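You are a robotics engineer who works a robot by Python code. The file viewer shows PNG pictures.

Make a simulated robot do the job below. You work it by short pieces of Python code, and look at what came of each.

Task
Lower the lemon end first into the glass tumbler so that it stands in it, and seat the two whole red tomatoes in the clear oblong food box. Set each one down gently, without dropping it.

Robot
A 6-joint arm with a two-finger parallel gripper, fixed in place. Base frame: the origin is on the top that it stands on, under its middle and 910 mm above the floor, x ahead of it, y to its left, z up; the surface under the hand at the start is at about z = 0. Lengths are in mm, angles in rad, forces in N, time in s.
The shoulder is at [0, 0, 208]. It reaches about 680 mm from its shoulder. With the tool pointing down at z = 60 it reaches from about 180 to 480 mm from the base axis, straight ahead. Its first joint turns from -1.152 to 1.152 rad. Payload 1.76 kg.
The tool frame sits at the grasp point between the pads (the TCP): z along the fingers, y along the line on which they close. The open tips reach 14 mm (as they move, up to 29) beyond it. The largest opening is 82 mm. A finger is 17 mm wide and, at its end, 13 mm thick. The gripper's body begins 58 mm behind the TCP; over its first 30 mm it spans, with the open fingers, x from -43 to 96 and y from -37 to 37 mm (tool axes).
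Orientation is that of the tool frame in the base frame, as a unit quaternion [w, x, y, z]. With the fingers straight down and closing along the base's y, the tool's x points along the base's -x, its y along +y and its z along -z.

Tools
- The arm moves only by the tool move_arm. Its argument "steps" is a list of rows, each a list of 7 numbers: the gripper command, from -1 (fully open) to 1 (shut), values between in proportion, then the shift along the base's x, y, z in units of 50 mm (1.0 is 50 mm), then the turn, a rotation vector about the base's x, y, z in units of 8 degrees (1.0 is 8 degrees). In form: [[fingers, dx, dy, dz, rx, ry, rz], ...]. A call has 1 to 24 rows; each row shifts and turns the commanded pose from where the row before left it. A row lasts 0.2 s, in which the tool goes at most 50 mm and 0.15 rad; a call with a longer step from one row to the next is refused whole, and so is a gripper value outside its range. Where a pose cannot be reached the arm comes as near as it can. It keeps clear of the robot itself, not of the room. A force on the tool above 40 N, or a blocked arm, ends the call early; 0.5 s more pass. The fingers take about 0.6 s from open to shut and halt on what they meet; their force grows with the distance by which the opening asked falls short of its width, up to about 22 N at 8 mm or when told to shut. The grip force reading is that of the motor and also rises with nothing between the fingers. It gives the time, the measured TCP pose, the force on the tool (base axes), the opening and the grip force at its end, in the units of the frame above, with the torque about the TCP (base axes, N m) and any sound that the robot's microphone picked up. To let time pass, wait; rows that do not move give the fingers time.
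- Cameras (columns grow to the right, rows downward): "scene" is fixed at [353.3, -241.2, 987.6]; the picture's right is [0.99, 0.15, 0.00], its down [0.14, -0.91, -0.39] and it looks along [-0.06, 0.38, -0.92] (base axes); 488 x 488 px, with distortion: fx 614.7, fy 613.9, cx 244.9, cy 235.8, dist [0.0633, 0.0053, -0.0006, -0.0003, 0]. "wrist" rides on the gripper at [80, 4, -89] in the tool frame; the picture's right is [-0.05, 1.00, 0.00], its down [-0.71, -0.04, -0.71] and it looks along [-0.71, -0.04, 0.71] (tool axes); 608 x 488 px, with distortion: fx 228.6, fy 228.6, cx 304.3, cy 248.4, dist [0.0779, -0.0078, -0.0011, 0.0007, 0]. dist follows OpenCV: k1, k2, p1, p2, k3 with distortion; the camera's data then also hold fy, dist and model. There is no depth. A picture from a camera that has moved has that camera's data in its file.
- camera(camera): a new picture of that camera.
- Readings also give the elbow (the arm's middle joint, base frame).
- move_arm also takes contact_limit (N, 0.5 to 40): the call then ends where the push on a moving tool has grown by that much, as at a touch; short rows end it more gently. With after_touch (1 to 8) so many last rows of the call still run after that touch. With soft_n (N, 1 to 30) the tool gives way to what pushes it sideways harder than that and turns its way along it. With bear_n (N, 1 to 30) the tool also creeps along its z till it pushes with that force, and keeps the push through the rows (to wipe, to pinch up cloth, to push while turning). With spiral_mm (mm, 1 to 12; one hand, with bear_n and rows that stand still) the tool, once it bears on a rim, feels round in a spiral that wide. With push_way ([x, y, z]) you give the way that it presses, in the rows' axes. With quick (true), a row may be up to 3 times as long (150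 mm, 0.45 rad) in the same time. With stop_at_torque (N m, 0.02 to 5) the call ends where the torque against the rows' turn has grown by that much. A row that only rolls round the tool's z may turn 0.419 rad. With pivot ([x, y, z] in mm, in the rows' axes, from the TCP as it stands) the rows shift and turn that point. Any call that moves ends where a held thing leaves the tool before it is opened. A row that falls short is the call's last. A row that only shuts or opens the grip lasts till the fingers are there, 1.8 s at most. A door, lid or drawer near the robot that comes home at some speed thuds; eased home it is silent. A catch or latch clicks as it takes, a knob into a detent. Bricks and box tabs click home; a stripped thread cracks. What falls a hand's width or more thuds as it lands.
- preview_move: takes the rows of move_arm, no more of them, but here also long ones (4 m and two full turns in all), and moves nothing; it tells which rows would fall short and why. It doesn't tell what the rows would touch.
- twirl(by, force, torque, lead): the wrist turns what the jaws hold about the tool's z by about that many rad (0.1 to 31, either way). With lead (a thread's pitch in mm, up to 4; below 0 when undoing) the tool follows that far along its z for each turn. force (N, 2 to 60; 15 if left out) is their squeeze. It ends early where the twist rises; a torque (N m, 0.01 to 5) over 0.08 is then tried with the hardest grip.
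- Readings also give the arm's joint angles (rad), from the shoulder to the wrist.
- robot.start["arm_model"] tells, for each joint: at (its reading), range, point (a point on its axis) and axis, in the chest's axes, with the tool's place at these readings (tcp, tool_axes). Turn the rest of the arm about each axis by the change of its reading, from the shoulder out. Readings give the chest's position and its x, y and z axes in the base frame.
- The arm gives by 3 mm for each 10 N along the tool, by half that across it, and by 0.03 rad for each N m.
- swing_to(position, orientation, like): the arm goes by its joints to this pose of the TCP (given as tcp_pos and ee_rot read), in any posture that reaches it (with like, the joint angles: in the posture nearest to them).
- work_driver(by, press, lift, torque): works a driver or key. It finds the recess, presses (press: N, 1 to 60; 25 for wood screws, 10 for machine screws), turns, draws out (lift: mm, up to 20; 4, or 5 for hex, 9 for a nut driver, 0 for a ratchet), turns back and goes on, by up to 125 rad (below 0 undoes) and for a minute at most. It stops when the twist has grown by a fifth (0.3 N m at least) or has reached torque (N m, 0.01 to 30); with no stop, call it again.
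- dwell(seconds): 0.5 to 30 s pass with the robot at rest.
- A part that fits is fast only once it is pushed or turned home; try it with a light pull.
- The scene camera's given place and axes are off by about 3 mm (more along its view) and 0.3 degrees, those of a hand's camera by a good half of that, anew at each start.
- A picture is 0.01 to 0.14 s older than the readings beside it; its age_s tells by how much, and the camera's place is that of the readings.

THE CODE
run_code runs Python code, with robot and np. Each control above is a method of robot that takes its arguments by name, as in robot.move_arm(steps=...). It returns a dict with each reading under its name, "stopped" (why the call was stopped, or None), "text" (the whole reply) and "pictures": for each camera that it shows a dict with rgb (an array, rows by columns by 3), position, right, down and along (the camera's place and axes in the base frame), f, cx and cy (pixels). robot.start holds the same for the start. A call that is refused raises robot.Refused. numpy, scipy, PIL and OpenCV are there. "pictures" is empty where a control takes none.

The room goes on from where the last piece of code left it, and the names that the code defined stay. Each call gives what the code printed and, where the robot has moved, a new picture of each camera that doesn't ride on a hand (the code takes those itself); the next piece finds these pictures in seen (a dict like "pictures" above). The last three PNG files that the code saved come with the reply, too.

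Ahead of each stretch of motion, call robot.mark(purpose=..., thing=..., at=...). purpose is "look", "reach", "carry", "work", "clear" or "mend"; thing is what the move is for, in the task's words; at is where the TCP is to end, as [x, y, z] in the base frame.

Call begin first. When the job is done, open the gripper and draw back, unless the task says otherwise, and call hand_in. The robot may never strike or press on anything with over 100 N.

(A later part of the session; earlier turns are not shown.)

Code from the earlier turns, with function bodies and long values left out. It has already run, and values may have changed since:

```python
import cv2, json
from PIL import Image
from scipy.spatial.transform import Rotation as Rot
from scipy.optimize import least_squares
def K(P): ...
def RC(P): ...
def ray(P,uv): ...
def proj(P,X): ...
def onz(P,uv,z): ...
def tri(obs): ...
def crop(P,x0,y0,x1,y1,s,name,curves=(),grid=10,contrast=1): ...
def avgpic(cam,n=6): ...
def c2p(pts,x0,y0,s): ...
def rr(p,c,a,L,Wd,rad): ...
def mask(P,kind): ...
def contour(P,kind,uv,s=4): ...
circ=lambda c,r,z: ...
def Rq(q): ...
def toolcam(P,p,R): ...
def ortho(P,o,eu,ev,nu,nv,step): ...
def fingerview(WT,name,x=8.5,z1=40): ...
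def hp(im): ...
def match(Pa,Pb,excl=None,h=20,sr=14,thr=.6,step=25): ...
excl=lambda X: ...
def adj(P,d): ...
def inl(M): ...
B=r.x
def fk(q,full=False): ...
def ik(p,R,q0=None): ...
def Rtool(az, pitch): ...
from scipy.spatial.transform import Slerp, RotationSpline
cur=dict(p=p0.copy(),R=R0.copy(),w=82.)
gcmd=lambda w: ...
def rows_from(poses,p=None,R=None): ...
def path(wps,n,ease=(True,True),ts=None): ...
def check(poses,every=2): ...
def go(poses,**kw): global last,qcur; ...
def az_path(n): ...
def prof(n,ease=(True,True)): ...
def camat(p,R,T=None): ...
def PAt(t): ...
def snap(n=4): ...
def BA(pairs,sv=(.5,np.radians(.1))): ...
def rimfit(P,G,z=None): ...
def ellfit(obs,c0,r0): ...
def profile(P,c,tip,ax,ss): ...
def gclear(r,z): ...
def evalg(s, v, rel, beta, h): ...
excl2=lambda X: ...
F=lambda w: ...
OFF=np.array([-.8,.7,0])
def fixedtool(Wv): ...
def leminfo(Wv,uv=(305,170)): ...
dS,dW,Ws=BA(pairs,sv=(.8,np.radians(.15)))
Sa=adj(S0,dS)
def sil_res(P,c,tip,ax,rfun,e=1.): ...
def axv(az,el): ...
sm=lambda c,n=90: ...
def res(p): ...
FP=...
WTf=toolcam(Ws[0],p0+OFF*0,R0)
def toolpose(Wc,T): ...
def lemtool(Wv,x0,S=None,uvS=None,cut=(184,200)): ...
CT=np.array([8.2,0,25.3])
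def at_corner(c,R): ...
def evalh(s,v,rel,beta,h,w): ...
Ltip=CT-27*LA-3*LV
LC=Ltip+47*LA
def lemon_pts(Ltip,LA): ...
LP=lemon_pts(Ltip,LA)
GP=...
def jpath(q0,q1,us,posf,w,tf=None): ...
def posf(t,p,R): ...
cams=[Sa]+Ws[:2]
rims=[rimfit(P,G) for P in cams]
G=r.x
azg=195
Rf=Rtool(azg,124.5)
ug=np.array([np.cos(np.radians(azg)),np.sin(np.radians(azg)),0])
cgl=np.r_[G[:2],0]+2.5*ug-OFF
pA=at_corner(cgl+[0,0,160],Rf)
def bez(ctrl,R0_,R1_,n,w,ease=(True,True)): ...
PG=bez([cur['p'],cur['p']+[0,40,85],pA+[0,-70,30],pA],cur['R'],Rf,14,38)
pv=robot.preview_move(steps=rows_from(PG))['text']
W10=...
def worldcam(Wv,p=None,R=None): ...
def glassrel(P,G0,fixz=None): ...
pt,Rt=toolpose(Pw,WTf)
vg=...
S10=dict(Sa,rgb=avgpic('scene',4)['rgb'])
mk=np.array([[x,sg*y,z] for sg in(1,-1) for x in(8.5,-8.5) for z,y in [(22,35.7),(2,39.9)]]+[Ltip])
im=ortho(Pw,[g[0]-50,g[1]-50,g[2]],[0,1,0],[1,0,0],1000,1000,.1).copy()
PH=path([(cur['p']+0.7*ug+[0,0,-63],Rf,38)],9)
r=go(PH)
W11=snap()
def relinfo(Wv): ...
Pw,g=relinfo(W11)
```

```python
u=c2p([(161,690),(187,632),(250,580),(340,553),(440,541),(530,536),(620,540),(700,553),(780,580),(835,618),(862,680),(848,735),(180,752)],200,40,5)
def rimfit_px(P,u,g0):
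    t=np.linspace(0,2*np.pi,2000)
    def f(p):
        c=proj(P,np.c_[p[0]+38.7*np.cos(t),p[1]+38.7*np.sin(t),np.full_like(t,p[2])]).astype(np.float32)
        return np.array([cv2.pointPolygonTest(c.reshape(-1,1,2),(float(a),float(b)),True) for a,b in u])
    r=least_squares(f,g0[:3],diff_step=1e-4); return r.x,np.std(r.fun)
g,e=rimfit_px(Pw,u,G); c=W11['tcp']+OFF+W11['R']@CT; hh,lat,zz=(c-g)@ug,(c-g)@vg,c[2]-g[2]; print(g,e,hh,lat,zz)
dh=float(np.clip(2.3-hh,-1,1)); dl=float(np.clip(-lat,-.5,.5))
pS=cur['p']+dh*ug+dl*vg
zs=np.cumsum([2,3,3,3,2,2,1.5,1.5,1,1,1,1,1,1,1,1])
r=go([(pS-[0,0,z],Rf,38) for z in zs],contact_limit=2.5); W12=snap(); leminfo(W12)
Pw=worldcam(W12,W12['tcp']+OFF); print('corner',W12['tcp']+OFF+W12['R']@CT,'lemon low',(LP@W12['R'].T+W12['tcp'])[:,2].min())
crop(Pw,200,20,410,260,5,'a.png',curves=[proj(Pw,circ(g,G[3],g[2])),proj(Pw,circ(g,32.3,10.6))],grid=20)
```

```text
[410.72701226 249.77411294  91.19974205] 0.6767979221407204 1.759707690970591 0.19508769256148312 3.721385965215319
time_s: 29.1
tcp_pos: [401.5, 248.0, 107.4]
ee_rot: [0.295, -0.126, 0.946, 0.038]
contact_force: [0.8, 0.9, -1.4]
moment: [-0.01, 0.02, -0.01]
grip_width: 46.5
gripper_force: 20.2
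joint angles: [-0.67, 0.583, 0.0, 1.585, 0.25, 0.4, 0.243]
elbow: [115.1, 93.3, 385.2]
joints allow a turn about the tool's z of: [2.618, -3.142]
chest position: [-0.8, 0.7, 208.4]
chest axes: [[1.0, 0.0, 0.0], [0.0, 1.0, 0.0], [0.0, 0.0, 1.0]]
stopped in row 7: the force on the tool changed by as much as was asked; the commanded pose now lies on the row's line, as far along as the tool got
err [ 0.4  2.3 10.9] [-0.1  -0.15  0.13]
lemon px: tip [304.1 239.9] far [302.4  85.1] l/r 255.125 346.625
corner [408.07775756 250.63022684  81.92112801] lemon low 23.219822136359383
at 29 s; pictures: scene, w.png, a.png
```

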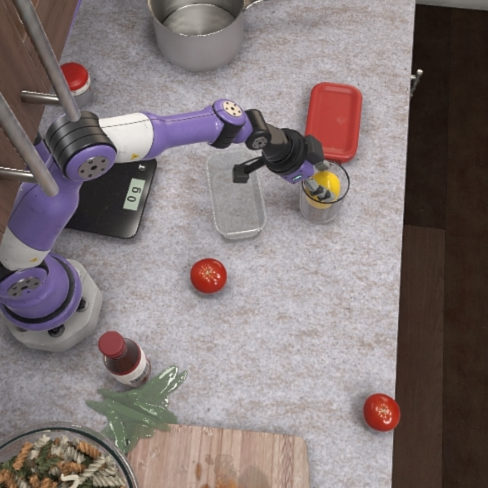

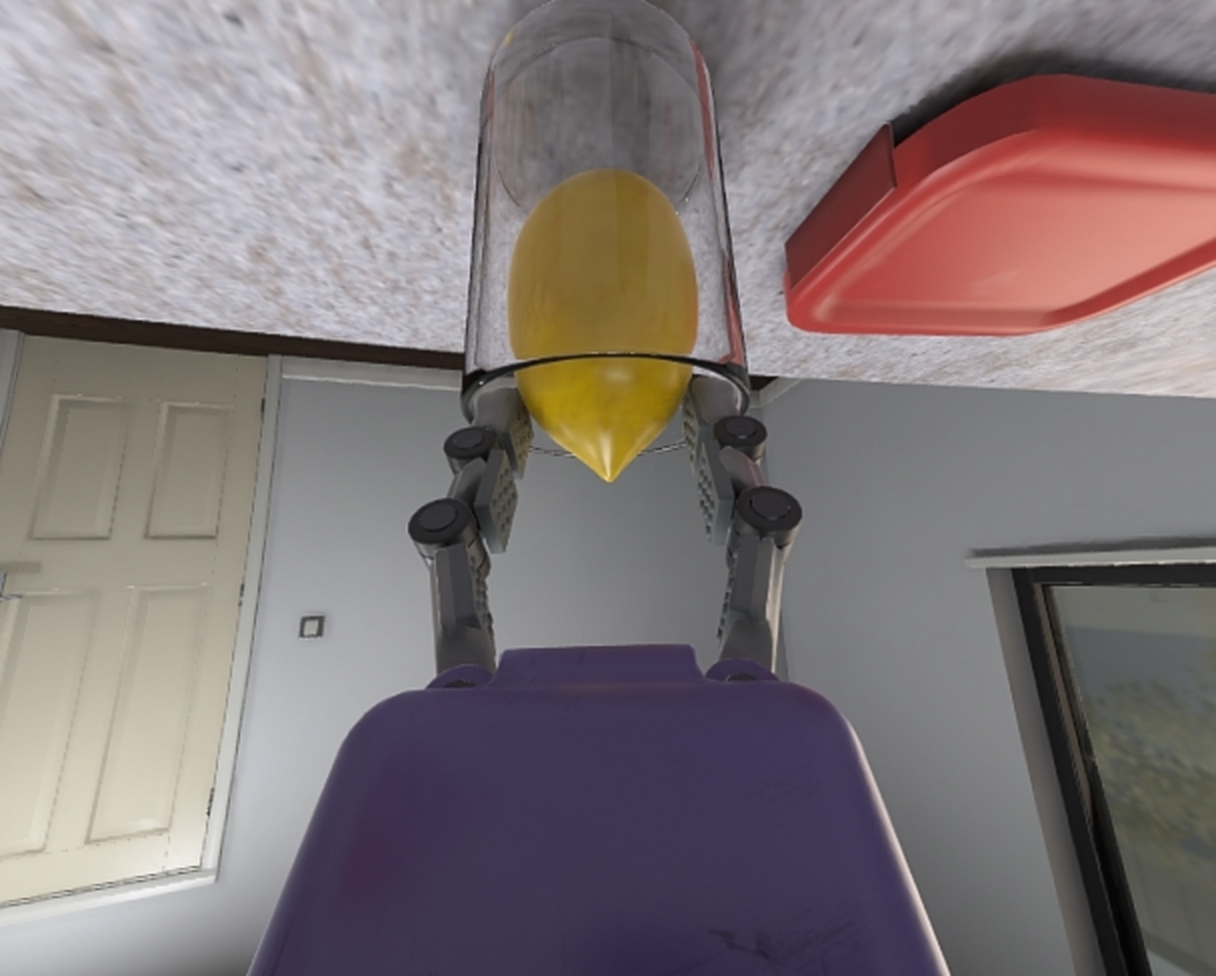

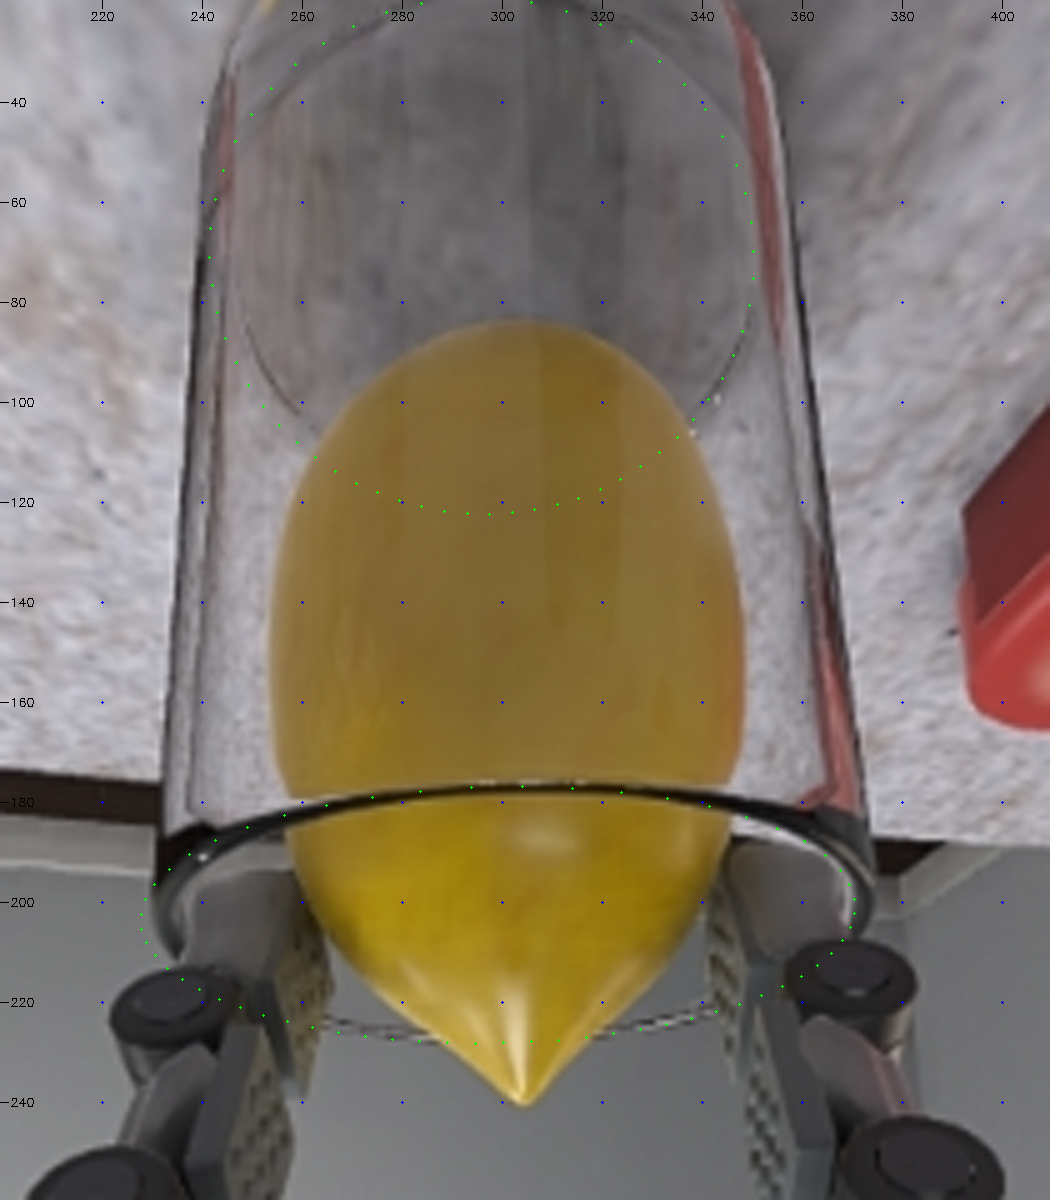

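```python
u=c2p([(161,905),(185,862),(250,826),(340,800),(440,788),(530,785),(620,789),(700,802),(780,824),(838,855),(863,897),(850,930),(172,945),(345,1027),(400,1033),(620,1034),(680,1022)],200,20,5)
g2,e=rimfit_px(Pw,u,G); c=W12['tcp']+OFF+W12['R']@CT; print(g2,e,(c-g2)@ug,(c-g2)@vg,c[2]-g2[2])
for Wv in (W10,W11,W12): print(np.round(Wv['position'],1),np.round(toolpose(adj(Wv,dW),WTf)[0]-Wv['tcp'],1))
S12=dict(Sa,rgb=avgpic('scene',6)['rgb'])
ia=crop(S12,295,150,355,228,12,None,curves=[proj(Sa,circ(G,G[3],G[2]))],grid=0); ib=crop(Sa,295,150,355,228,12,None,curves=[proj(Sa,circ(G,G[3],G[2]))],grid=0)
Image.fromarray(np.hstack([ia,ib])).save('b.png')
ia=crop(Pw,215,175,275,245,12,None,grid=0,contrast=1.8); ib=crop(Pw,332,170,392,240,12,None,grid=0,contrast=1.8)
Image.fromarray(np.hstack([ia,ib])).save('a.png')
```

```text
[411.77806291 251.28537196  90.24261231] 0.5455718073532145 3.743784534449185 -0.3248879072470943 -8.321484293179239
[290.8 221.3 210.4] [-1.2 -1.5 -1.5]
[291.4 221.  148.1] [ 0.8 -1.5 -0.4]
[289.9 221.2 134.8] [ 0.3 -2.6 -0.4]
at 29 s; pictures: b.png, a.png
```

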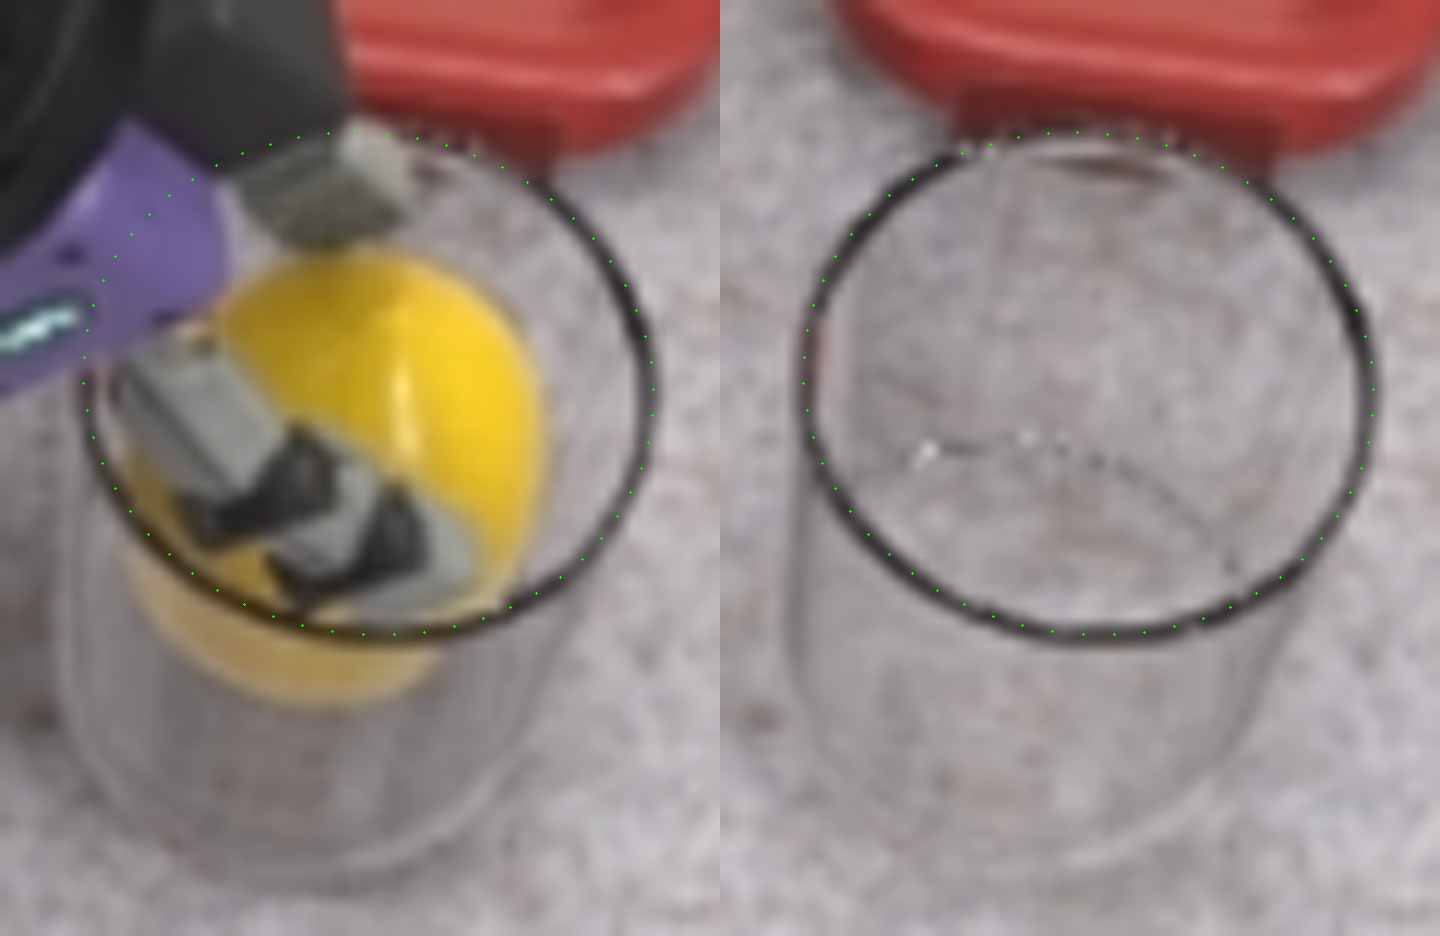

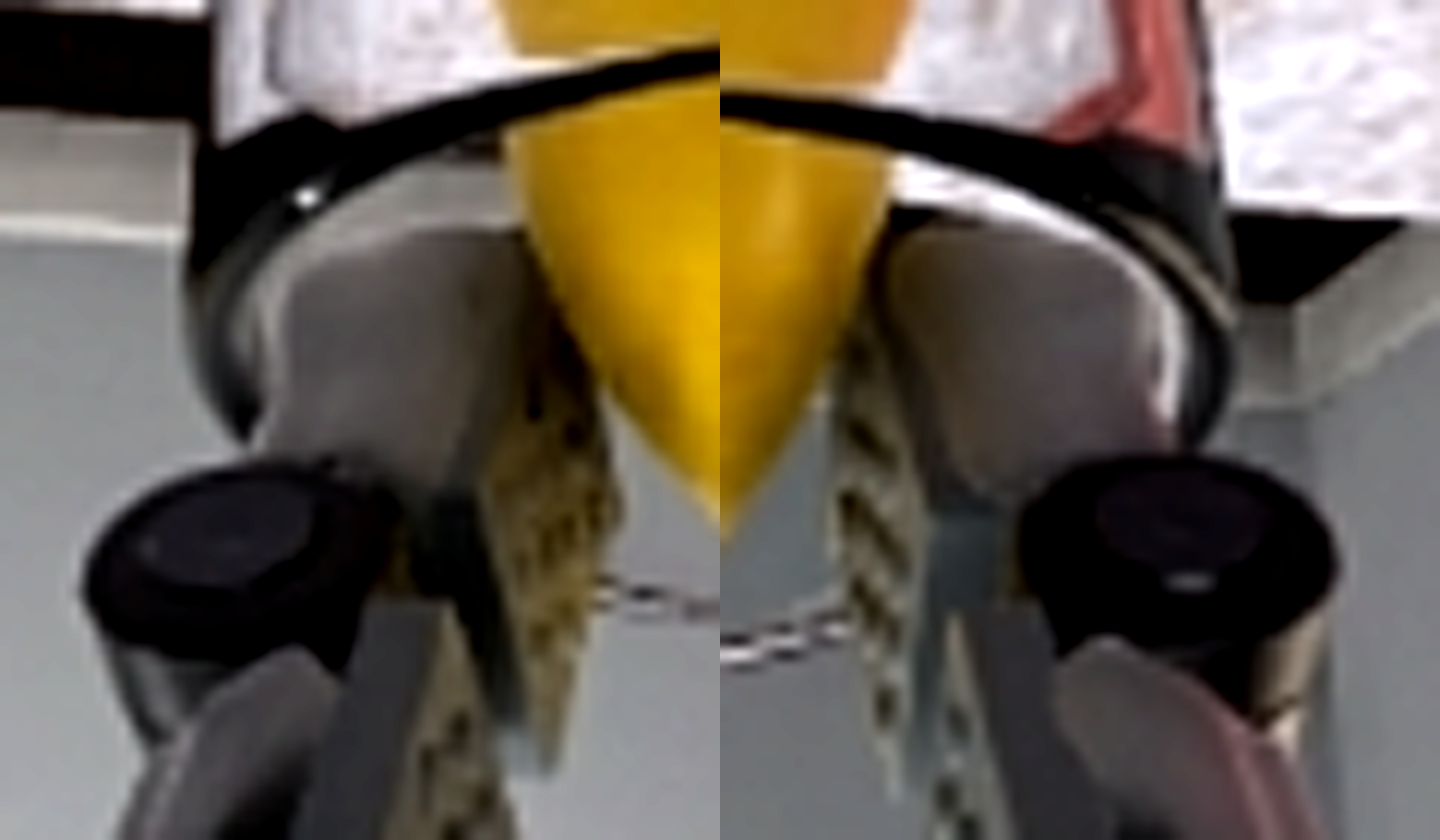

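```python
for P in (Sa,S10,S12):
    u,_=rimfit(P,G); X=onz(P,u,G[2])[:,:2]; an=np.degrees(np.arctan2(*(X-G[:2]).T[::-1])); k=(an<10)
    r=least_squares(lambda p:np.linalg.norm(X[k]-p,axis=1)-38.5,G[:2],loss='soft_l1',f_scale=.2); print(k.sum(),np.round(r.x,2))
pt=W12['tcp']+OFF+(np.r_[r.x,G[2]]-g2); Rt=W12['R']
hull=lambda uv: cv2.convexHull(uv.astype(np.float32))[:,0,:]
fing=np.array([[x,sg*(23.25+y),25.3-t] for sg in(1,-1) for x in(8.5,-8.5) for t,y in FP])
ia=crop(S12,295,150,355,228,12,None,curves=[hull(proj(Sa,LP@Rt.T+pt)),proj(Sa,fing@Rt.T+pt),proj(Sa,[Rt@Ltip+pt])],grid=0)
pt2=pt+(W10['position']-W12['position'])
ib=crop(S10,300,130,360,208,12,None,curves=[hull(proj(Sa,LP@Rt.T+pt2)),proj(Sa,fing@Rt.T+pt2),proj(Sa,[Rt@Ltip+pt2])],grid=0)
Image.fromarray(np.hstack([ia,ib])).save('b.png')
T=fixedtool(W10); crop(T,200,70,410,260,6,'a.png',curves=[hull(proj(T,LP)),proj(T,fing)],grid=0)
```

```text
39 [411.   248.31]
28 [410.99 248.45]
19 [410.82 248.05]
at 29 s; pictures: b.png, a.png
```

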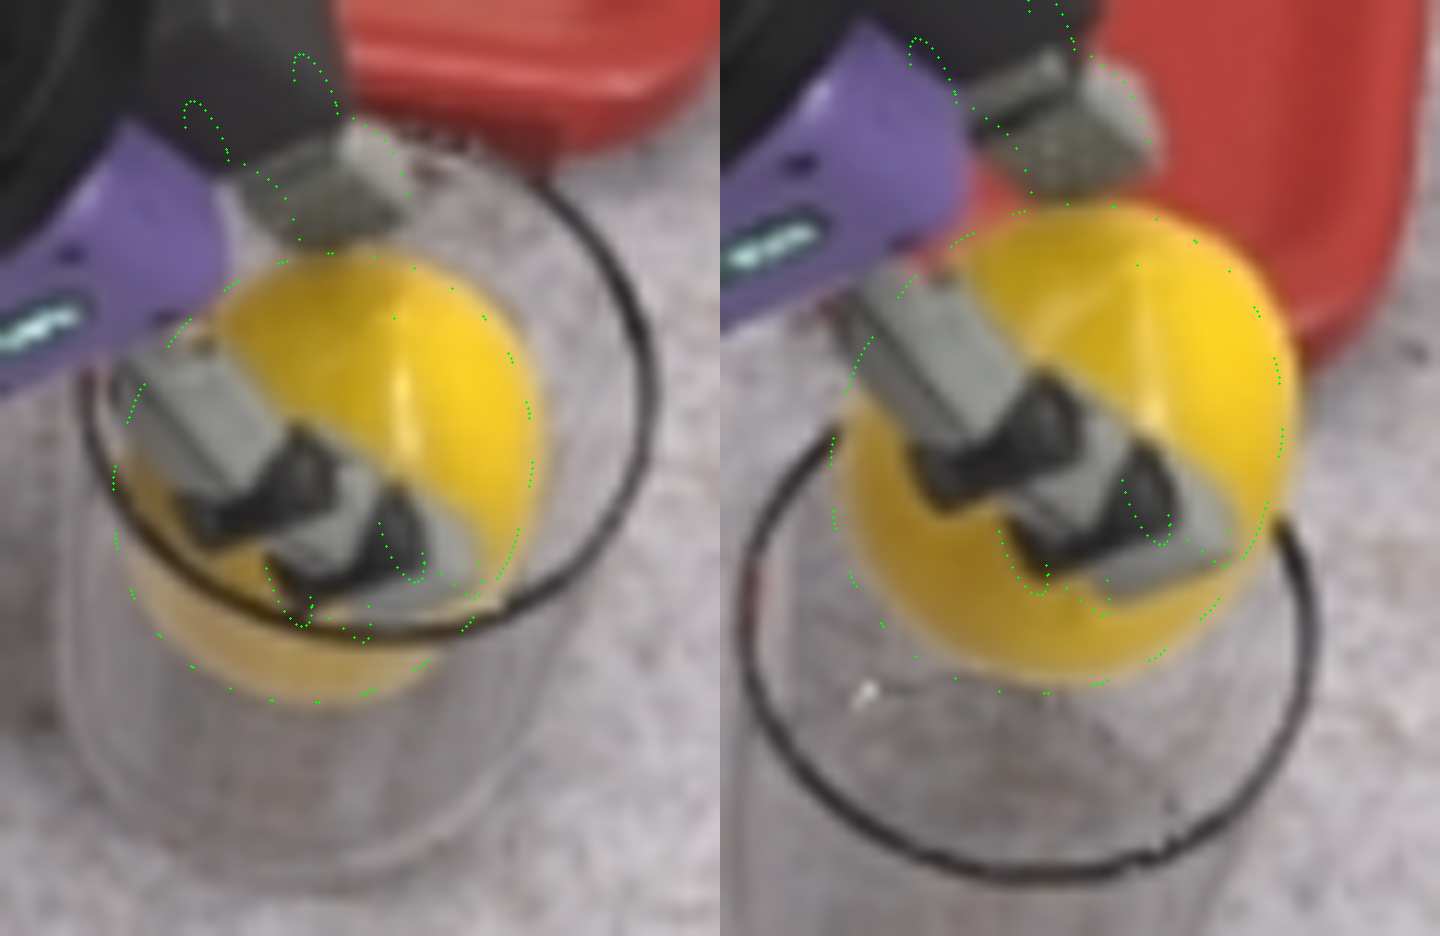

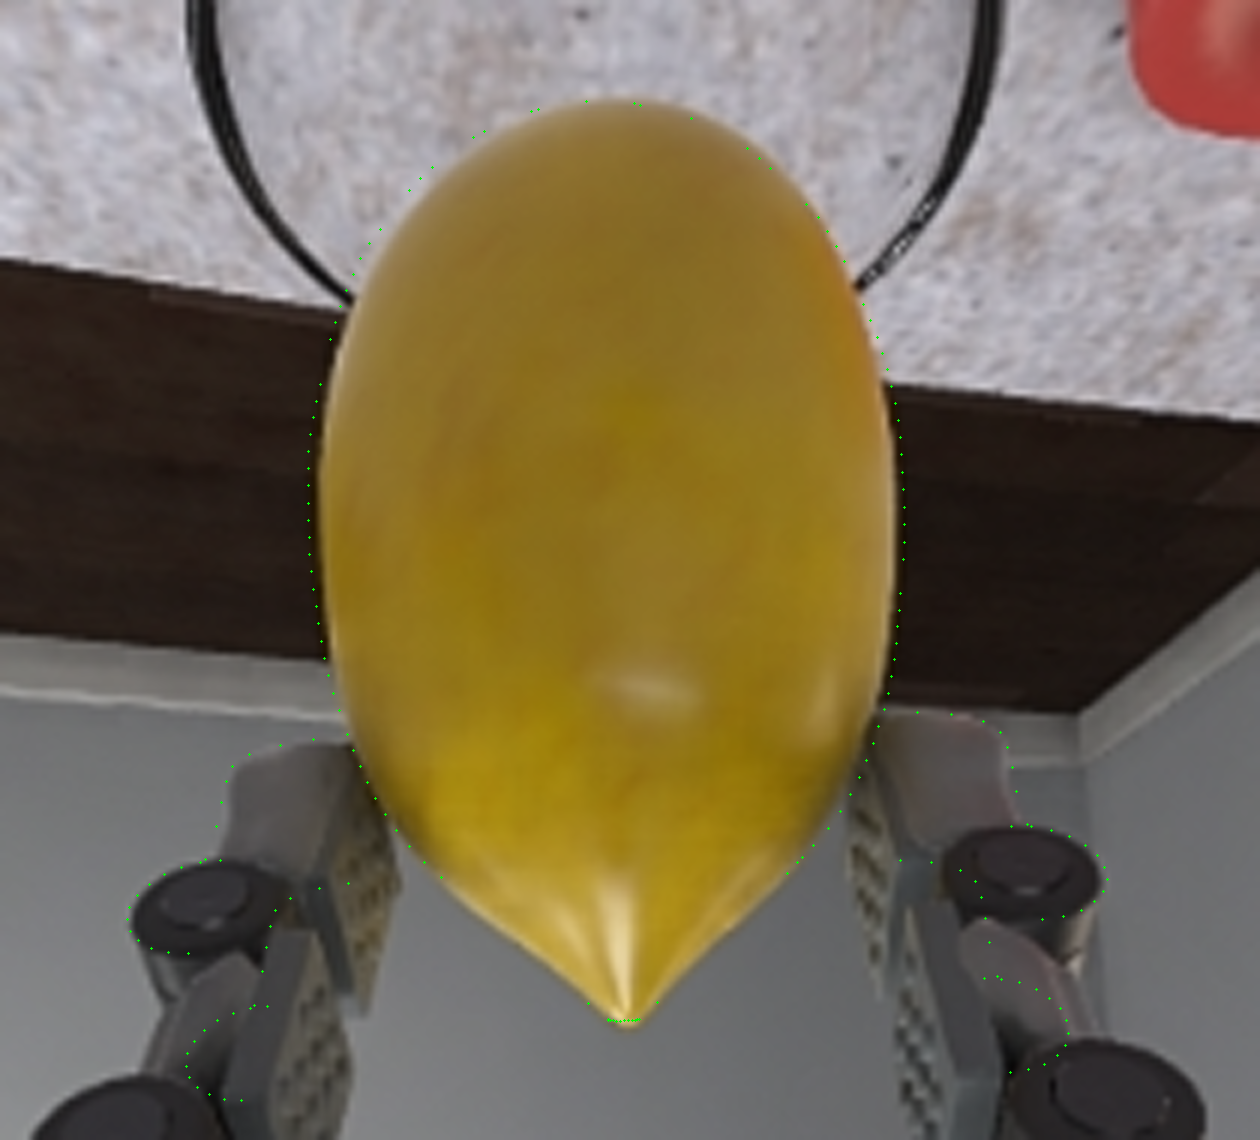

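```python
r=go([(cur['p']-[0,0,.7*(i+1)],cur['R'],38) for i in range(10)],contact_limit=4); W13=snap(); leminfo(W13)
print(np.round(W13['position']-W12['position'],1))
Pw=worldcam(W13,W13['tcp']+OFF); print('corner',W13['tcp']+OFF+W13['R']@CT,'lemon low',(LP@W13['R'].T+W13['tcp'])[:,2].min())
crop(Pw,200,20,410,260,5,'a.png',curves=[proj(Pw,circ(g2,G[3],g2[2])),proj(Pw,circ(g2,32.3,10.6))],grid=20)
```

```text
time_s: 30.8
tcp_pos: [402.1, 246.1, 105.2]
ee_rot: [0.295, -0.124, 0.947, 0.038]
contact_force: [0.9, 0.3, -1.7]
moment: [-0.05, -0.02, -0.01]
grip_width: 45.9
gripper_force: 19.5
joint angles: [-0.67, 0.586, 0.0, 1.585, 0.248, 0.396, 0.244]
elbow: [114.1, 91.8, 385.6]
joints allow a turn about the tool's z of: [2.618, -3.142]
chest position: [-0.8, 0.7, 208.4]
chest axes: [[1.0, 0.0, 0.0], [0.0, 1.0, 0.0], [0.0, 0.0, 1.0]]
stopped in row 6: the force on the tool changed by as much as was asked; the commanded pose now lies on the row's line, as far along as the tool got
err [ 0.6 -1.9  4.8] [ 0.06  0.04 -0.23]
lemon px: tip [304.1 239.9] far [302.9  85.1] l/r 255.125 346.125
[-1.3  0.2 -0.7]
corner [408.66663762 248.72860309  79.71778777] lemon low 21.017224789457103
at 31 s; pictures: scene, w.png, a.png
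```

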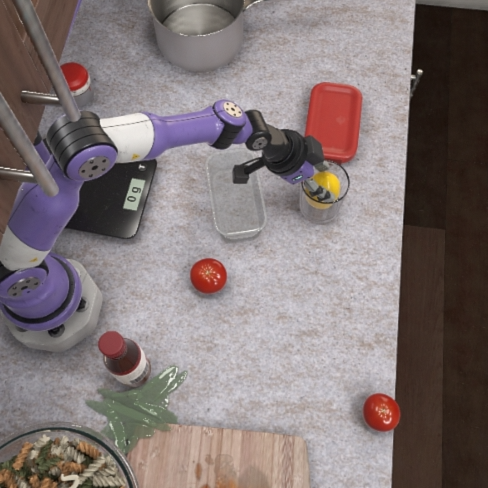

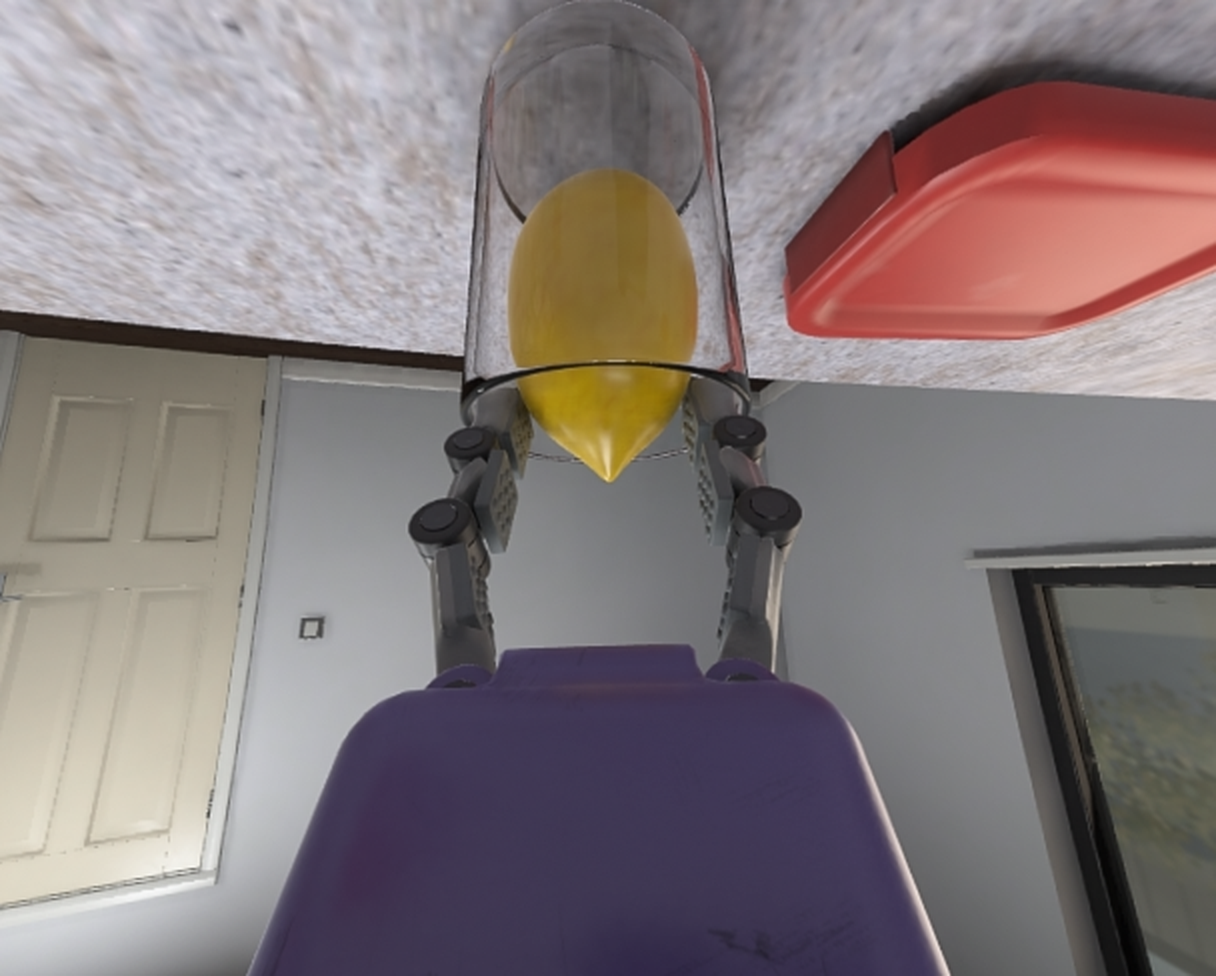

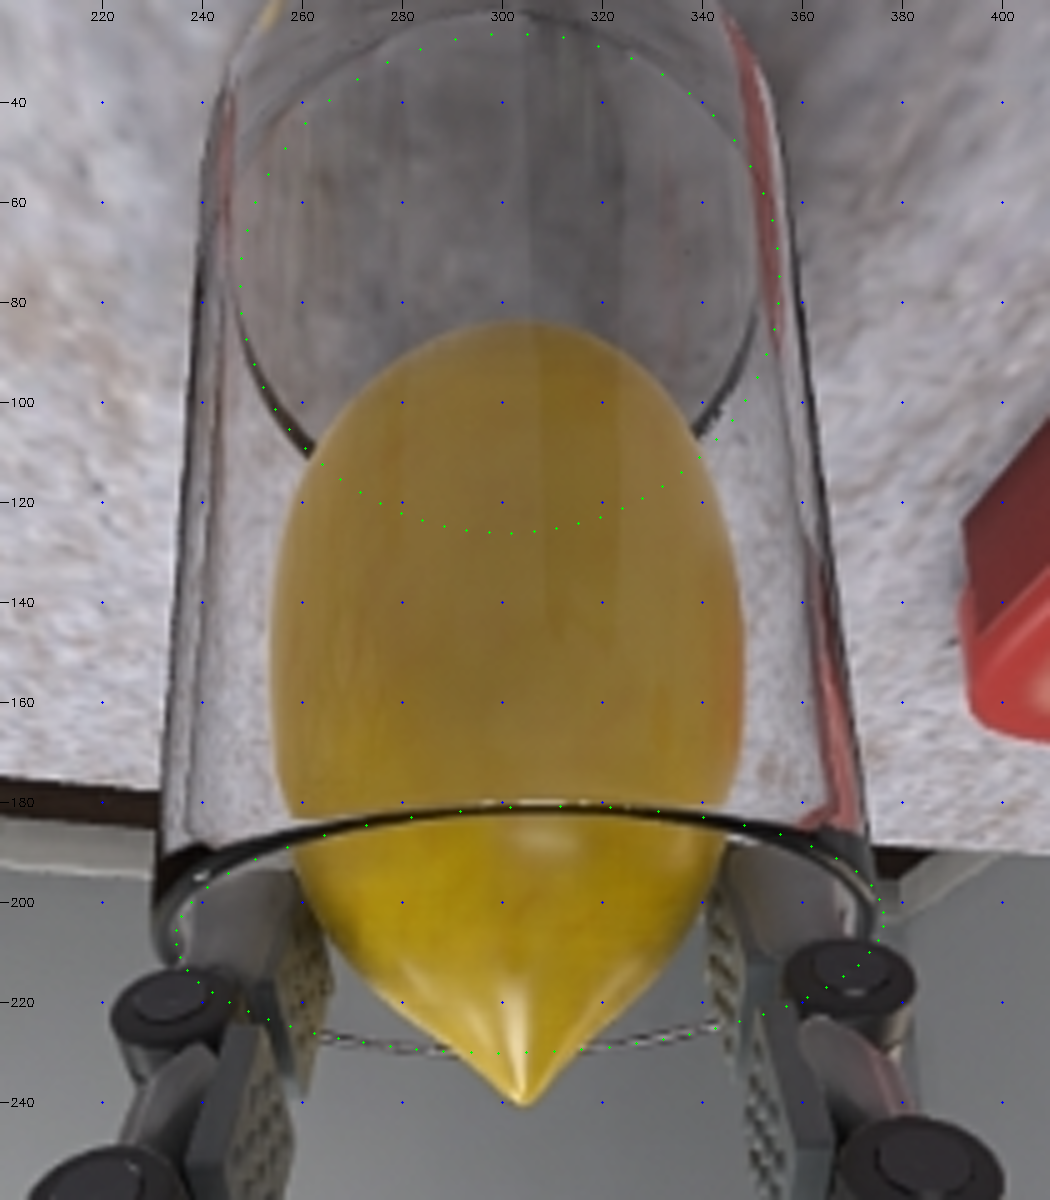

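```python
print({k:v for k,v in robot.camera(camera='scene').items() if k!='pictures'})
u=c2p([(160,920),(185,880),(250,847),(340,820),(440,807),(530,803),(620,806),(700,817),(780,839),(838,869),(863,912),(345,1041),(400,1048),(620,1044),(680,1032)],200,20,5)
g3,e=rimfit_px(Pw,u,G); c=W13['tcp']+OFF+W13['R']@CT; print(g3,e,(c-g3)@ug,(c-g3)@vg,c[2]-g3[2])
def depth(gt,h,w,tight,hullm=0):
    g=np.radians(gt); Z=np.array([-np.sin(g),-np.cos(g)]);X=np.array([np.cos(g),-np.sin(g)])
    tt=np.arange(-1.7,17,.5); yy=np.interp(tt,FP[:8,0],FP[:8,1])
    if hullm: yy=np.maximum(yy,np.where(tt>2.5,12.4+hullm*(tt-2.5),0))
    FQ=np.r_[np.c_[tt,yy],FP[8:]]; xs=np.linspace(0,16.7,18)
    F=np.array([[h,90.4]-Z*t-X*x for t,y in FQ for x in xs]);Y=np.repeat(FQ[:,1],len(xs))+w/2; r_=np.hypot(F[:,0],Y)+tight
    return next(d for d in np.arange(-3,30,.25) if gclear(r_,F[:,1]-d).min()<0)
for name,tight,hm in(('tight .5',.5,0),('tight .7',.7,0),('hull .1',-.7,.1),('hull .22',-1.9,.22)):
    print(name,'now',[float(depth(34.5,h,46.3,tight,hm)) for h in(0,1,2,3,4,5)])
    for gt in (25,30,35,40):
        print('  tilt',gt,[(w,)+max((float(depth(gt,h,w,tight,hm)),float(h)) for h in np.arange(-3,6,1.)) for w in (43,44,44.5,45,46,47,47.8)])
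```

```text
{'stopped': None, 'text': 'taken', 'taken': ''}
[411.6000576  249.15885698  90.13136502] 0.26802176073150025 2.9448240168868525 -0.34363161886119814 -10.413577251598966
tight .5 now [10.75, 11.5, 12.75, 13.5, 11.75, 10.0]
  tilt 25 [(43, 17.0, 1.0), (44, 16.75, 2.0), (44.5, 16.0, 4.0), (45, 16.0, 3.0), (46, 15.75, 5.0), (47, 10.25, 5.0), (47.8, 8.0, 3.0)]
  tilt 30 [(43, 16.25, -1.0), (44, 16.0, 1.0), (44.5, 15.5, 1.0), (45, 15.25, 2.0), (46, 15.0, 4.0), (47, 11.25, 4.0), (47.8, 9.0, 2.0)]
  tilt 35 [(43, 15.25, -1.0), (44, 15.0, 0.0), (44.5, 14.5, 1.0), (45, 14.25, 3.0), (46, 14.25, 2.0), (47, 11.5, 3.0), (47.8, 9.5, 2.0)]
  tilt 40 [(43, 14.25, -3.0), (44, 14.0, -2.0), (44.5, 13.5, 0.0), (45, 13.5, -1.0), (46, 13.25, 1.0), (47, 12.25, 1.0), (47.8, 10.25, 1.0)]
tight .7 now [10.25, 11.0, 11.5, 12.5, 10.75, 8.25]
  tilt 25 [(43, 16.75, 3.0), (44, 16.5, 2.0), (44.5, 16.0, 3.0), (45, 15.75, 5.0), (46, 14.75, 5.0), (47, 9.0, 4.0), (47.8, 7.25, 2.0)]
  tilt 30 [(43, 16.0, 2.0), (44, 15.5, 1.0), (44.5, 15.25, 2.0), (45, 15.25, 4.0), (46, 13.75, 4.0), (47, 10.0, 3.0), (47.8, 7.75, 1.0)]
  tilt 35 [(43, 15.0, 1.0), (44, 14.75, 0.0), (44.5, 14.25, 3.0), (45, 14.25, 3.0), (46, 13.0, 3.0), (47, 10.75, 2.0), (47.8, 8.25, 1.0)]
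  tilt 40 [(43, 14.25, -3.0), (44, 13.75, -1.0), (44.5, 13.5, -1.0), (45, 13.25, 2.0), (46, 13.25, 1.0), (47, 11.25, 1.0), (47.8, 9.0, 0.0)]
hull .1 now [15.0, 13.75, 12.75, 12.0, 11.0, 10.0]
  tilt 25 [(43, 19.5, -2.0), (44, 18.0, 1.0), (44.5, 18.0, 0.0), (45, 17.5, 0.0), (46, 16.75, 2.0), (47, 15.0, 2.0), (47.8, 12.0, 3.0)]
  tilt 30 [(43, 18.5, -3.0), (44, 17.25, -1.0), (44.5, 17.25, -2.0), (45, 16.5, -1.0), (46, 16.0, 1.0), (47, 14.0, 1.0), (47.8, 11.5, 2.0)]
  tilt 35 [(43, 16.75, -3.0), (44, 16.25, -2.0), (44.5, 16.25, -3.0), (45, 15.5, -2.0), (46, 15.0, 0.0), (47, 13.25, 0.0), (47.8, 11.75, 0.0)]
  tilt 40 [(43, 15.25, -3.0), (44, 15.0, -3.0), (44.5, 14.75, -3.0), (45, 14.5, -3.0), (46, 14.0, -1.0), (47, 13.0, -2.0), (47.8, 11.75, -2.0)]
hull .22 now [13.25, 12.75, 12.25, 11.5, 11.0, 10.25]
  tilt 25 [(43, 29.75, -3.0), (44, 22.0, -3.0), (44.5, 21.25, -3.0), (45, 19.75, -2.0), (46, 18.5, -2.0), (47, 15.5, -1.0), (47.8, 13.75, 0.0)]
  tilt 30 [(43, 23.25, -3.0), (44, 20.0, -3.0), (44.5, 19.0, -3.0), (45, 18.75, -3.0), (46, 17.5, -2.0), (47, 14.75, -2.0), (47.8, 13.0, -1.0)]
  tilt 35 [(43, 19.25, -3.0), (44, 17.75, -3.0), (44.5, 17.5, -2.0), (45, 17.25, -3.0), (46, 16.25, -2.0), (47, 13.75, -3.0), (47.8, 12.75, -3.0)]
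  tilt 40 [(43, 16.75, -3.0), (44, 16.25, -3.0), (44.5, 15.75, -3.0), (45, 15.5, -3.0), (46, 15.0, -3.0), (47, 12.5, -3.0), (47.8, 11.5, -3.0)]
at 31 s; pictures: none, as the robot has not moved
```

```python
Gw=np.array([411.3,249.2,90.3]); hdir=lambda az:np.array([np.cos(np.radians(az)),np.sin(np.radians(az)),0])
azg=208; ug=hdir(azg); vg=np.cross([0,0,1],ug); Rf2=Rtool(azg,124.5)
lowoff=(LP@Rf2.T)[:,2].min()
def side(dist,low):
    p=Gw+dist*ug-Rf2@LC-OFF; p[2]=low-lowoff; return p
robot.mark(purpose='mend',thing='lemon',at=[float(x) for x in side(69,0)])
r=go([(cur['p']+[0,0,z],cur['R'],38) for z in (1.5,4,7,9)]); W14=snap(); leminfo(W14);
```

```text
time_s: 32.0
tcp_pos: [400.8, 245.8, 114.5]
ee_rot: [0.296, -0.125, 0.946, 0.038]
contact_force: [0.3, -0.2, -1.3]
moment: [-0.01, 0.02, -0.01]
grip_width: 45.9
gripper_force: 19.9
joint angles: [-0.674, 0.567, 0.0, 1.578, 0.253, 0.422, 0.239]
elbow: [114.9, 90.1, 388.2]
joints allow a turn about the tool's z of: [2.618, -3.142]
chest position: [-0.8, 0.7, 208.4]
chest axes: [[1.0, 0.0, 0.0], [0.0, 1.0, 0.0], [0.0, 0.0, 1.0]]
err [-1.3 -0.3  0.3] [-0.02 -0.15  0.12]
lemon px: tip [304.1 239.9] far [305.4  85.1] l/r 253.375 346.625
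at 32 s; pictures: scene, w.png
```

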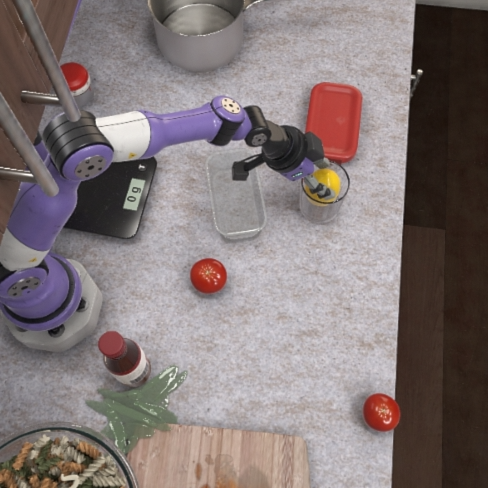

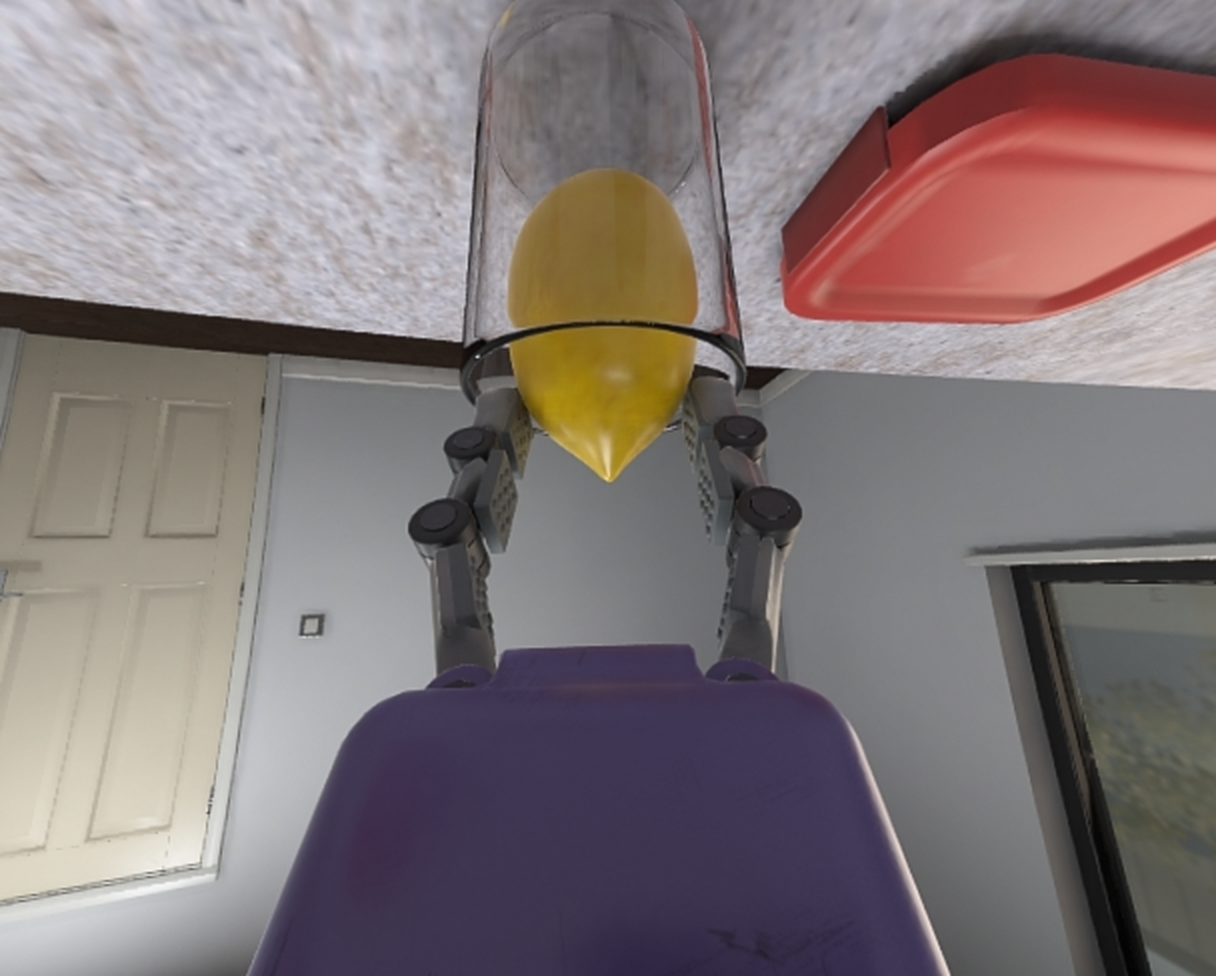

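```python
def clear_gb(X):
    rho=np.linalg.norm(X[:,:2]-Gw[:2],axis=1); zc=np.clip(X[:,2],0,89.5); rm=38.7-(89.5-zc)*.063
    dg=np.hypot(rho-rm,X[:,2]-zc)-1.35
    db=np.hypot(np.clip(rr(X[:,:2],B[:2],*B[3:])-2,0,None),np.clip(X[:,2]-58,0,None))
    return round(float(dg.min()),1),round(float(db.min()),1)
sl=Slerp([0,1],Rot.from_matrix([cur['R'],Rf2]))
wps=[(side(d,l),sl(t).as_matrix(),38) for d,l,t in((1.5,68,.2),(7,91,.35),(25,103,.5),(52,103,.7),(70,91,.85),(75.5,62,1),(73,30,1),(70,7,1))]
PI=path(wps,20); check(PI,4)
print([clear_gb(np.r_[LP,GP]@R.T+p+OFF) for p,R,w in PI])
pv=robot.preview_move(steps=rows_from(PI))['text']; print(pv)
if 'every row' in pv and min(min(clear_gb(LP@R.T+p+OFF)) for p,R,w in PI)>3.5:
    r=go(PI); W15=snap(); leminfo(W15); print('low',(LP@W15['R'].T+W15['tcp'])[:,2].min())
```

```text
max step 13.6466457722629 0.021602131389127085
0 [402. 246. 117.] [-0.67  0.57  1.57  0.25  0.43  0.23] 0.0 [[113, 89, 390], [255, 201, 304], [296, 217, 278]] cam [282. 214. 129.]
4 [403. 243. 159.] [-0.64  0.48  1.53  0.22  0.55  0.16] 0.0 [[103, 77, 401], [255, 191, 340], [298, 209, 319]] cam [285. 205. 170.]
8 [372. 227. 187.] [-0.62  0.28  1.69  0.15  0.57  0.11] 0.0 [[72, 52, 423], [227, 164, 367], [270, 185, 347]] cam [257. 179. 199.]
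12 [339. 210. 162.] [-0.6   0.17  1.95  0.08  0.42  0.07] 0.0 [[53, 36, 431], [203, 139, 349], [241, 160, 322]] cam [229. 153. 173.]
16 [341. 210. 110.] [-0.59  0.29  2.02  0.06  0.22  0.07] 0.0 [[75, 50, 422], [210, 140, 305], [243, 159, 270]] cam [231. 152. 122.]
19 [343. 212.  91.] [-0.59  0.36  2.03  0.06  0.16  0.07] 0.0 [[86, 57, 416], [215, 143, 289], [246, 160, 251]] cam [233. 153. 103.]
[(1.3, 62.5), (6.1, 69.0), (7.3, 75.2), (7.7, 78.4), (10.1, 82.5), (14.3, 85.7), (16.6, 85.6), (15.1, 80.3), (12.2, 71.7), (15.9, 63.5), (18.1, 53.2), (16.2, 41.1), (12.1, 29.3), (8.8, 17.6), (6.7, 8.8), (5.7, 3.4), (5.2, 2.2), (4.6, 3.2), (4.1, 4.1), (3.8, 4.5)]
every row is in reach
at 32 s; pictures: scene
```

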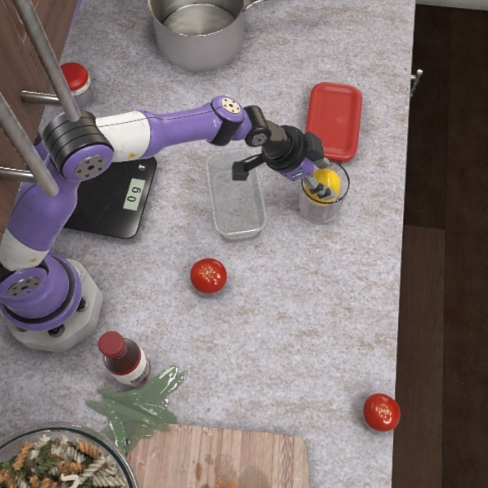

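```python
azg=222; ug=hdir(azg); vg=np.cross([0,0,1],ug); Rf2=Rtool(azg,124.5)
sl=Slerp([0,1],Rot.from_matrix([cur['R'],Rf2]))
wps=[(side(d,l),sl(t).as_matrix(),38) for d,l,t in((1.5,68,.2),(7,91,.35),(25,103,.5),(52,103,.7),(70,91,.85),(76,62,1),(74,30,1),(70,7,1))]
wps=[(p+Rf2@LC-R@LC,R,w) for p,R,w in wps]
PI=path(wps,20); check(PI,4)
print([clear_gb(LP@R.T+p+OFF) for p,R,w in PI])
pv=robot.preview_move(steps=rows_from(PI))['text']; print(pv)
if 'every row' in pv and min(min(clear_gb(LP@R.T+p+OFF)) for p,R,w in PI)>3.5:
    robot.mark(purpose='mend',thing='lemon',at=[float(x) for x in side(69,0)])
    r=go(PI); W15=snap(); leminfo(W15); print('low',(LP@W15['R'].T+W15['tcp'])[:,2].min())
```

```text
max step 13.65890063920011 0.04454826756159563
0 [402. 246. 117.] [-0.67  0.56  1.57  0.25  0.43  0.23] 0.0 [[113, 89, 390], [255, 201, 304], [296, 217, 278]] cam [282. 213. 129.]
4 [403. 244. 159.] [-0.62  0.47  1.54  0.16  0.54  0.12] 0.0 [[103, 74, 403], [258, 184, 341], [300, 204, 319]] cam [287. 198. 171.]
8 [377. 219. 187.] [-0.52  0.28  1.7  -0.01  0.56 -0.01] 0.0 [[75, 43, 423], [242, 139, 368], [283, 163, 347]] cam [270. 155. 199.]
12 [351. 193. 162.] [-0.4   0.19  1.93 -0.18  0.44 -0.17] 0.0 [[62, 26, 430], [230, 97, 348], [266, 123, 322]] cam [255. 113. 173.]
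16 [351. 194. 110.] [-0.38  0.31  2.   -0.2   0.25 -0.24] 0.0 [[88, 36, 420], [239, 96, 304], [269, 120, 270]] cam [259. 110. 122.]
19 [354. 196.  91.] [-0.39  0.38  2.   -0.2   0.19 -0.25] 0.0 [[100, 41, 413], [243, 100, 288], [272, 122, 251]] cam [261. 113. 103.]
[(5.9, 72.2), (6.5, 73.2), (7.3, 75.1), (8.1, 78.4), (10.6, 82.6), (14.5, 86.1), (16.6, 86.2), (15.1, 81.5), (12.2, 73.4), (15.9, 65.7), (18.1, 55.8), (16.3, 44.0), (12.5, 32.4), (9.3, 21.1), (7.3, 12.9), (6.6, 7.9), (6.2, 6.7), (5.2, 8.0), (4.3, 9.2), (3.8, 9.8)]
every row is in reach
time_s: 36.4
tcp_pos: [353.3, 195.4, 93.5]
ee_rot: [0.275, -0.34, 0.893, 0.104]
contact_force: [-0.5, 0.4, -0.5]
moment: [-0.01, -0.04, -0.01]
grip_width: 46.4
gripper_force: 19.9
joint angles: [-0.396, 0.37, 0.0, 1.998, -0.188, 0.199, -0.243]
elbow: [99.3, 44.5, 414.3]
joints allow a turn about the tool's z of: [3.142, -2.618]
chest position: [-0.8, 0.7, 208.4]
chest axes: [[1.0, 0.0, 0.0], [0.0, 1.0, 0.0], [0.0, 0.0, 1.0]]
err [-0.5 -0.6  2.3] [-0.25  0.17 -0.33]
lemon px: tip [303.9 239.9] far [283.9  94.9] l/r 254.125 346.875
low 9.28123990396108
at 36 s; pictures: scene, w.png
```

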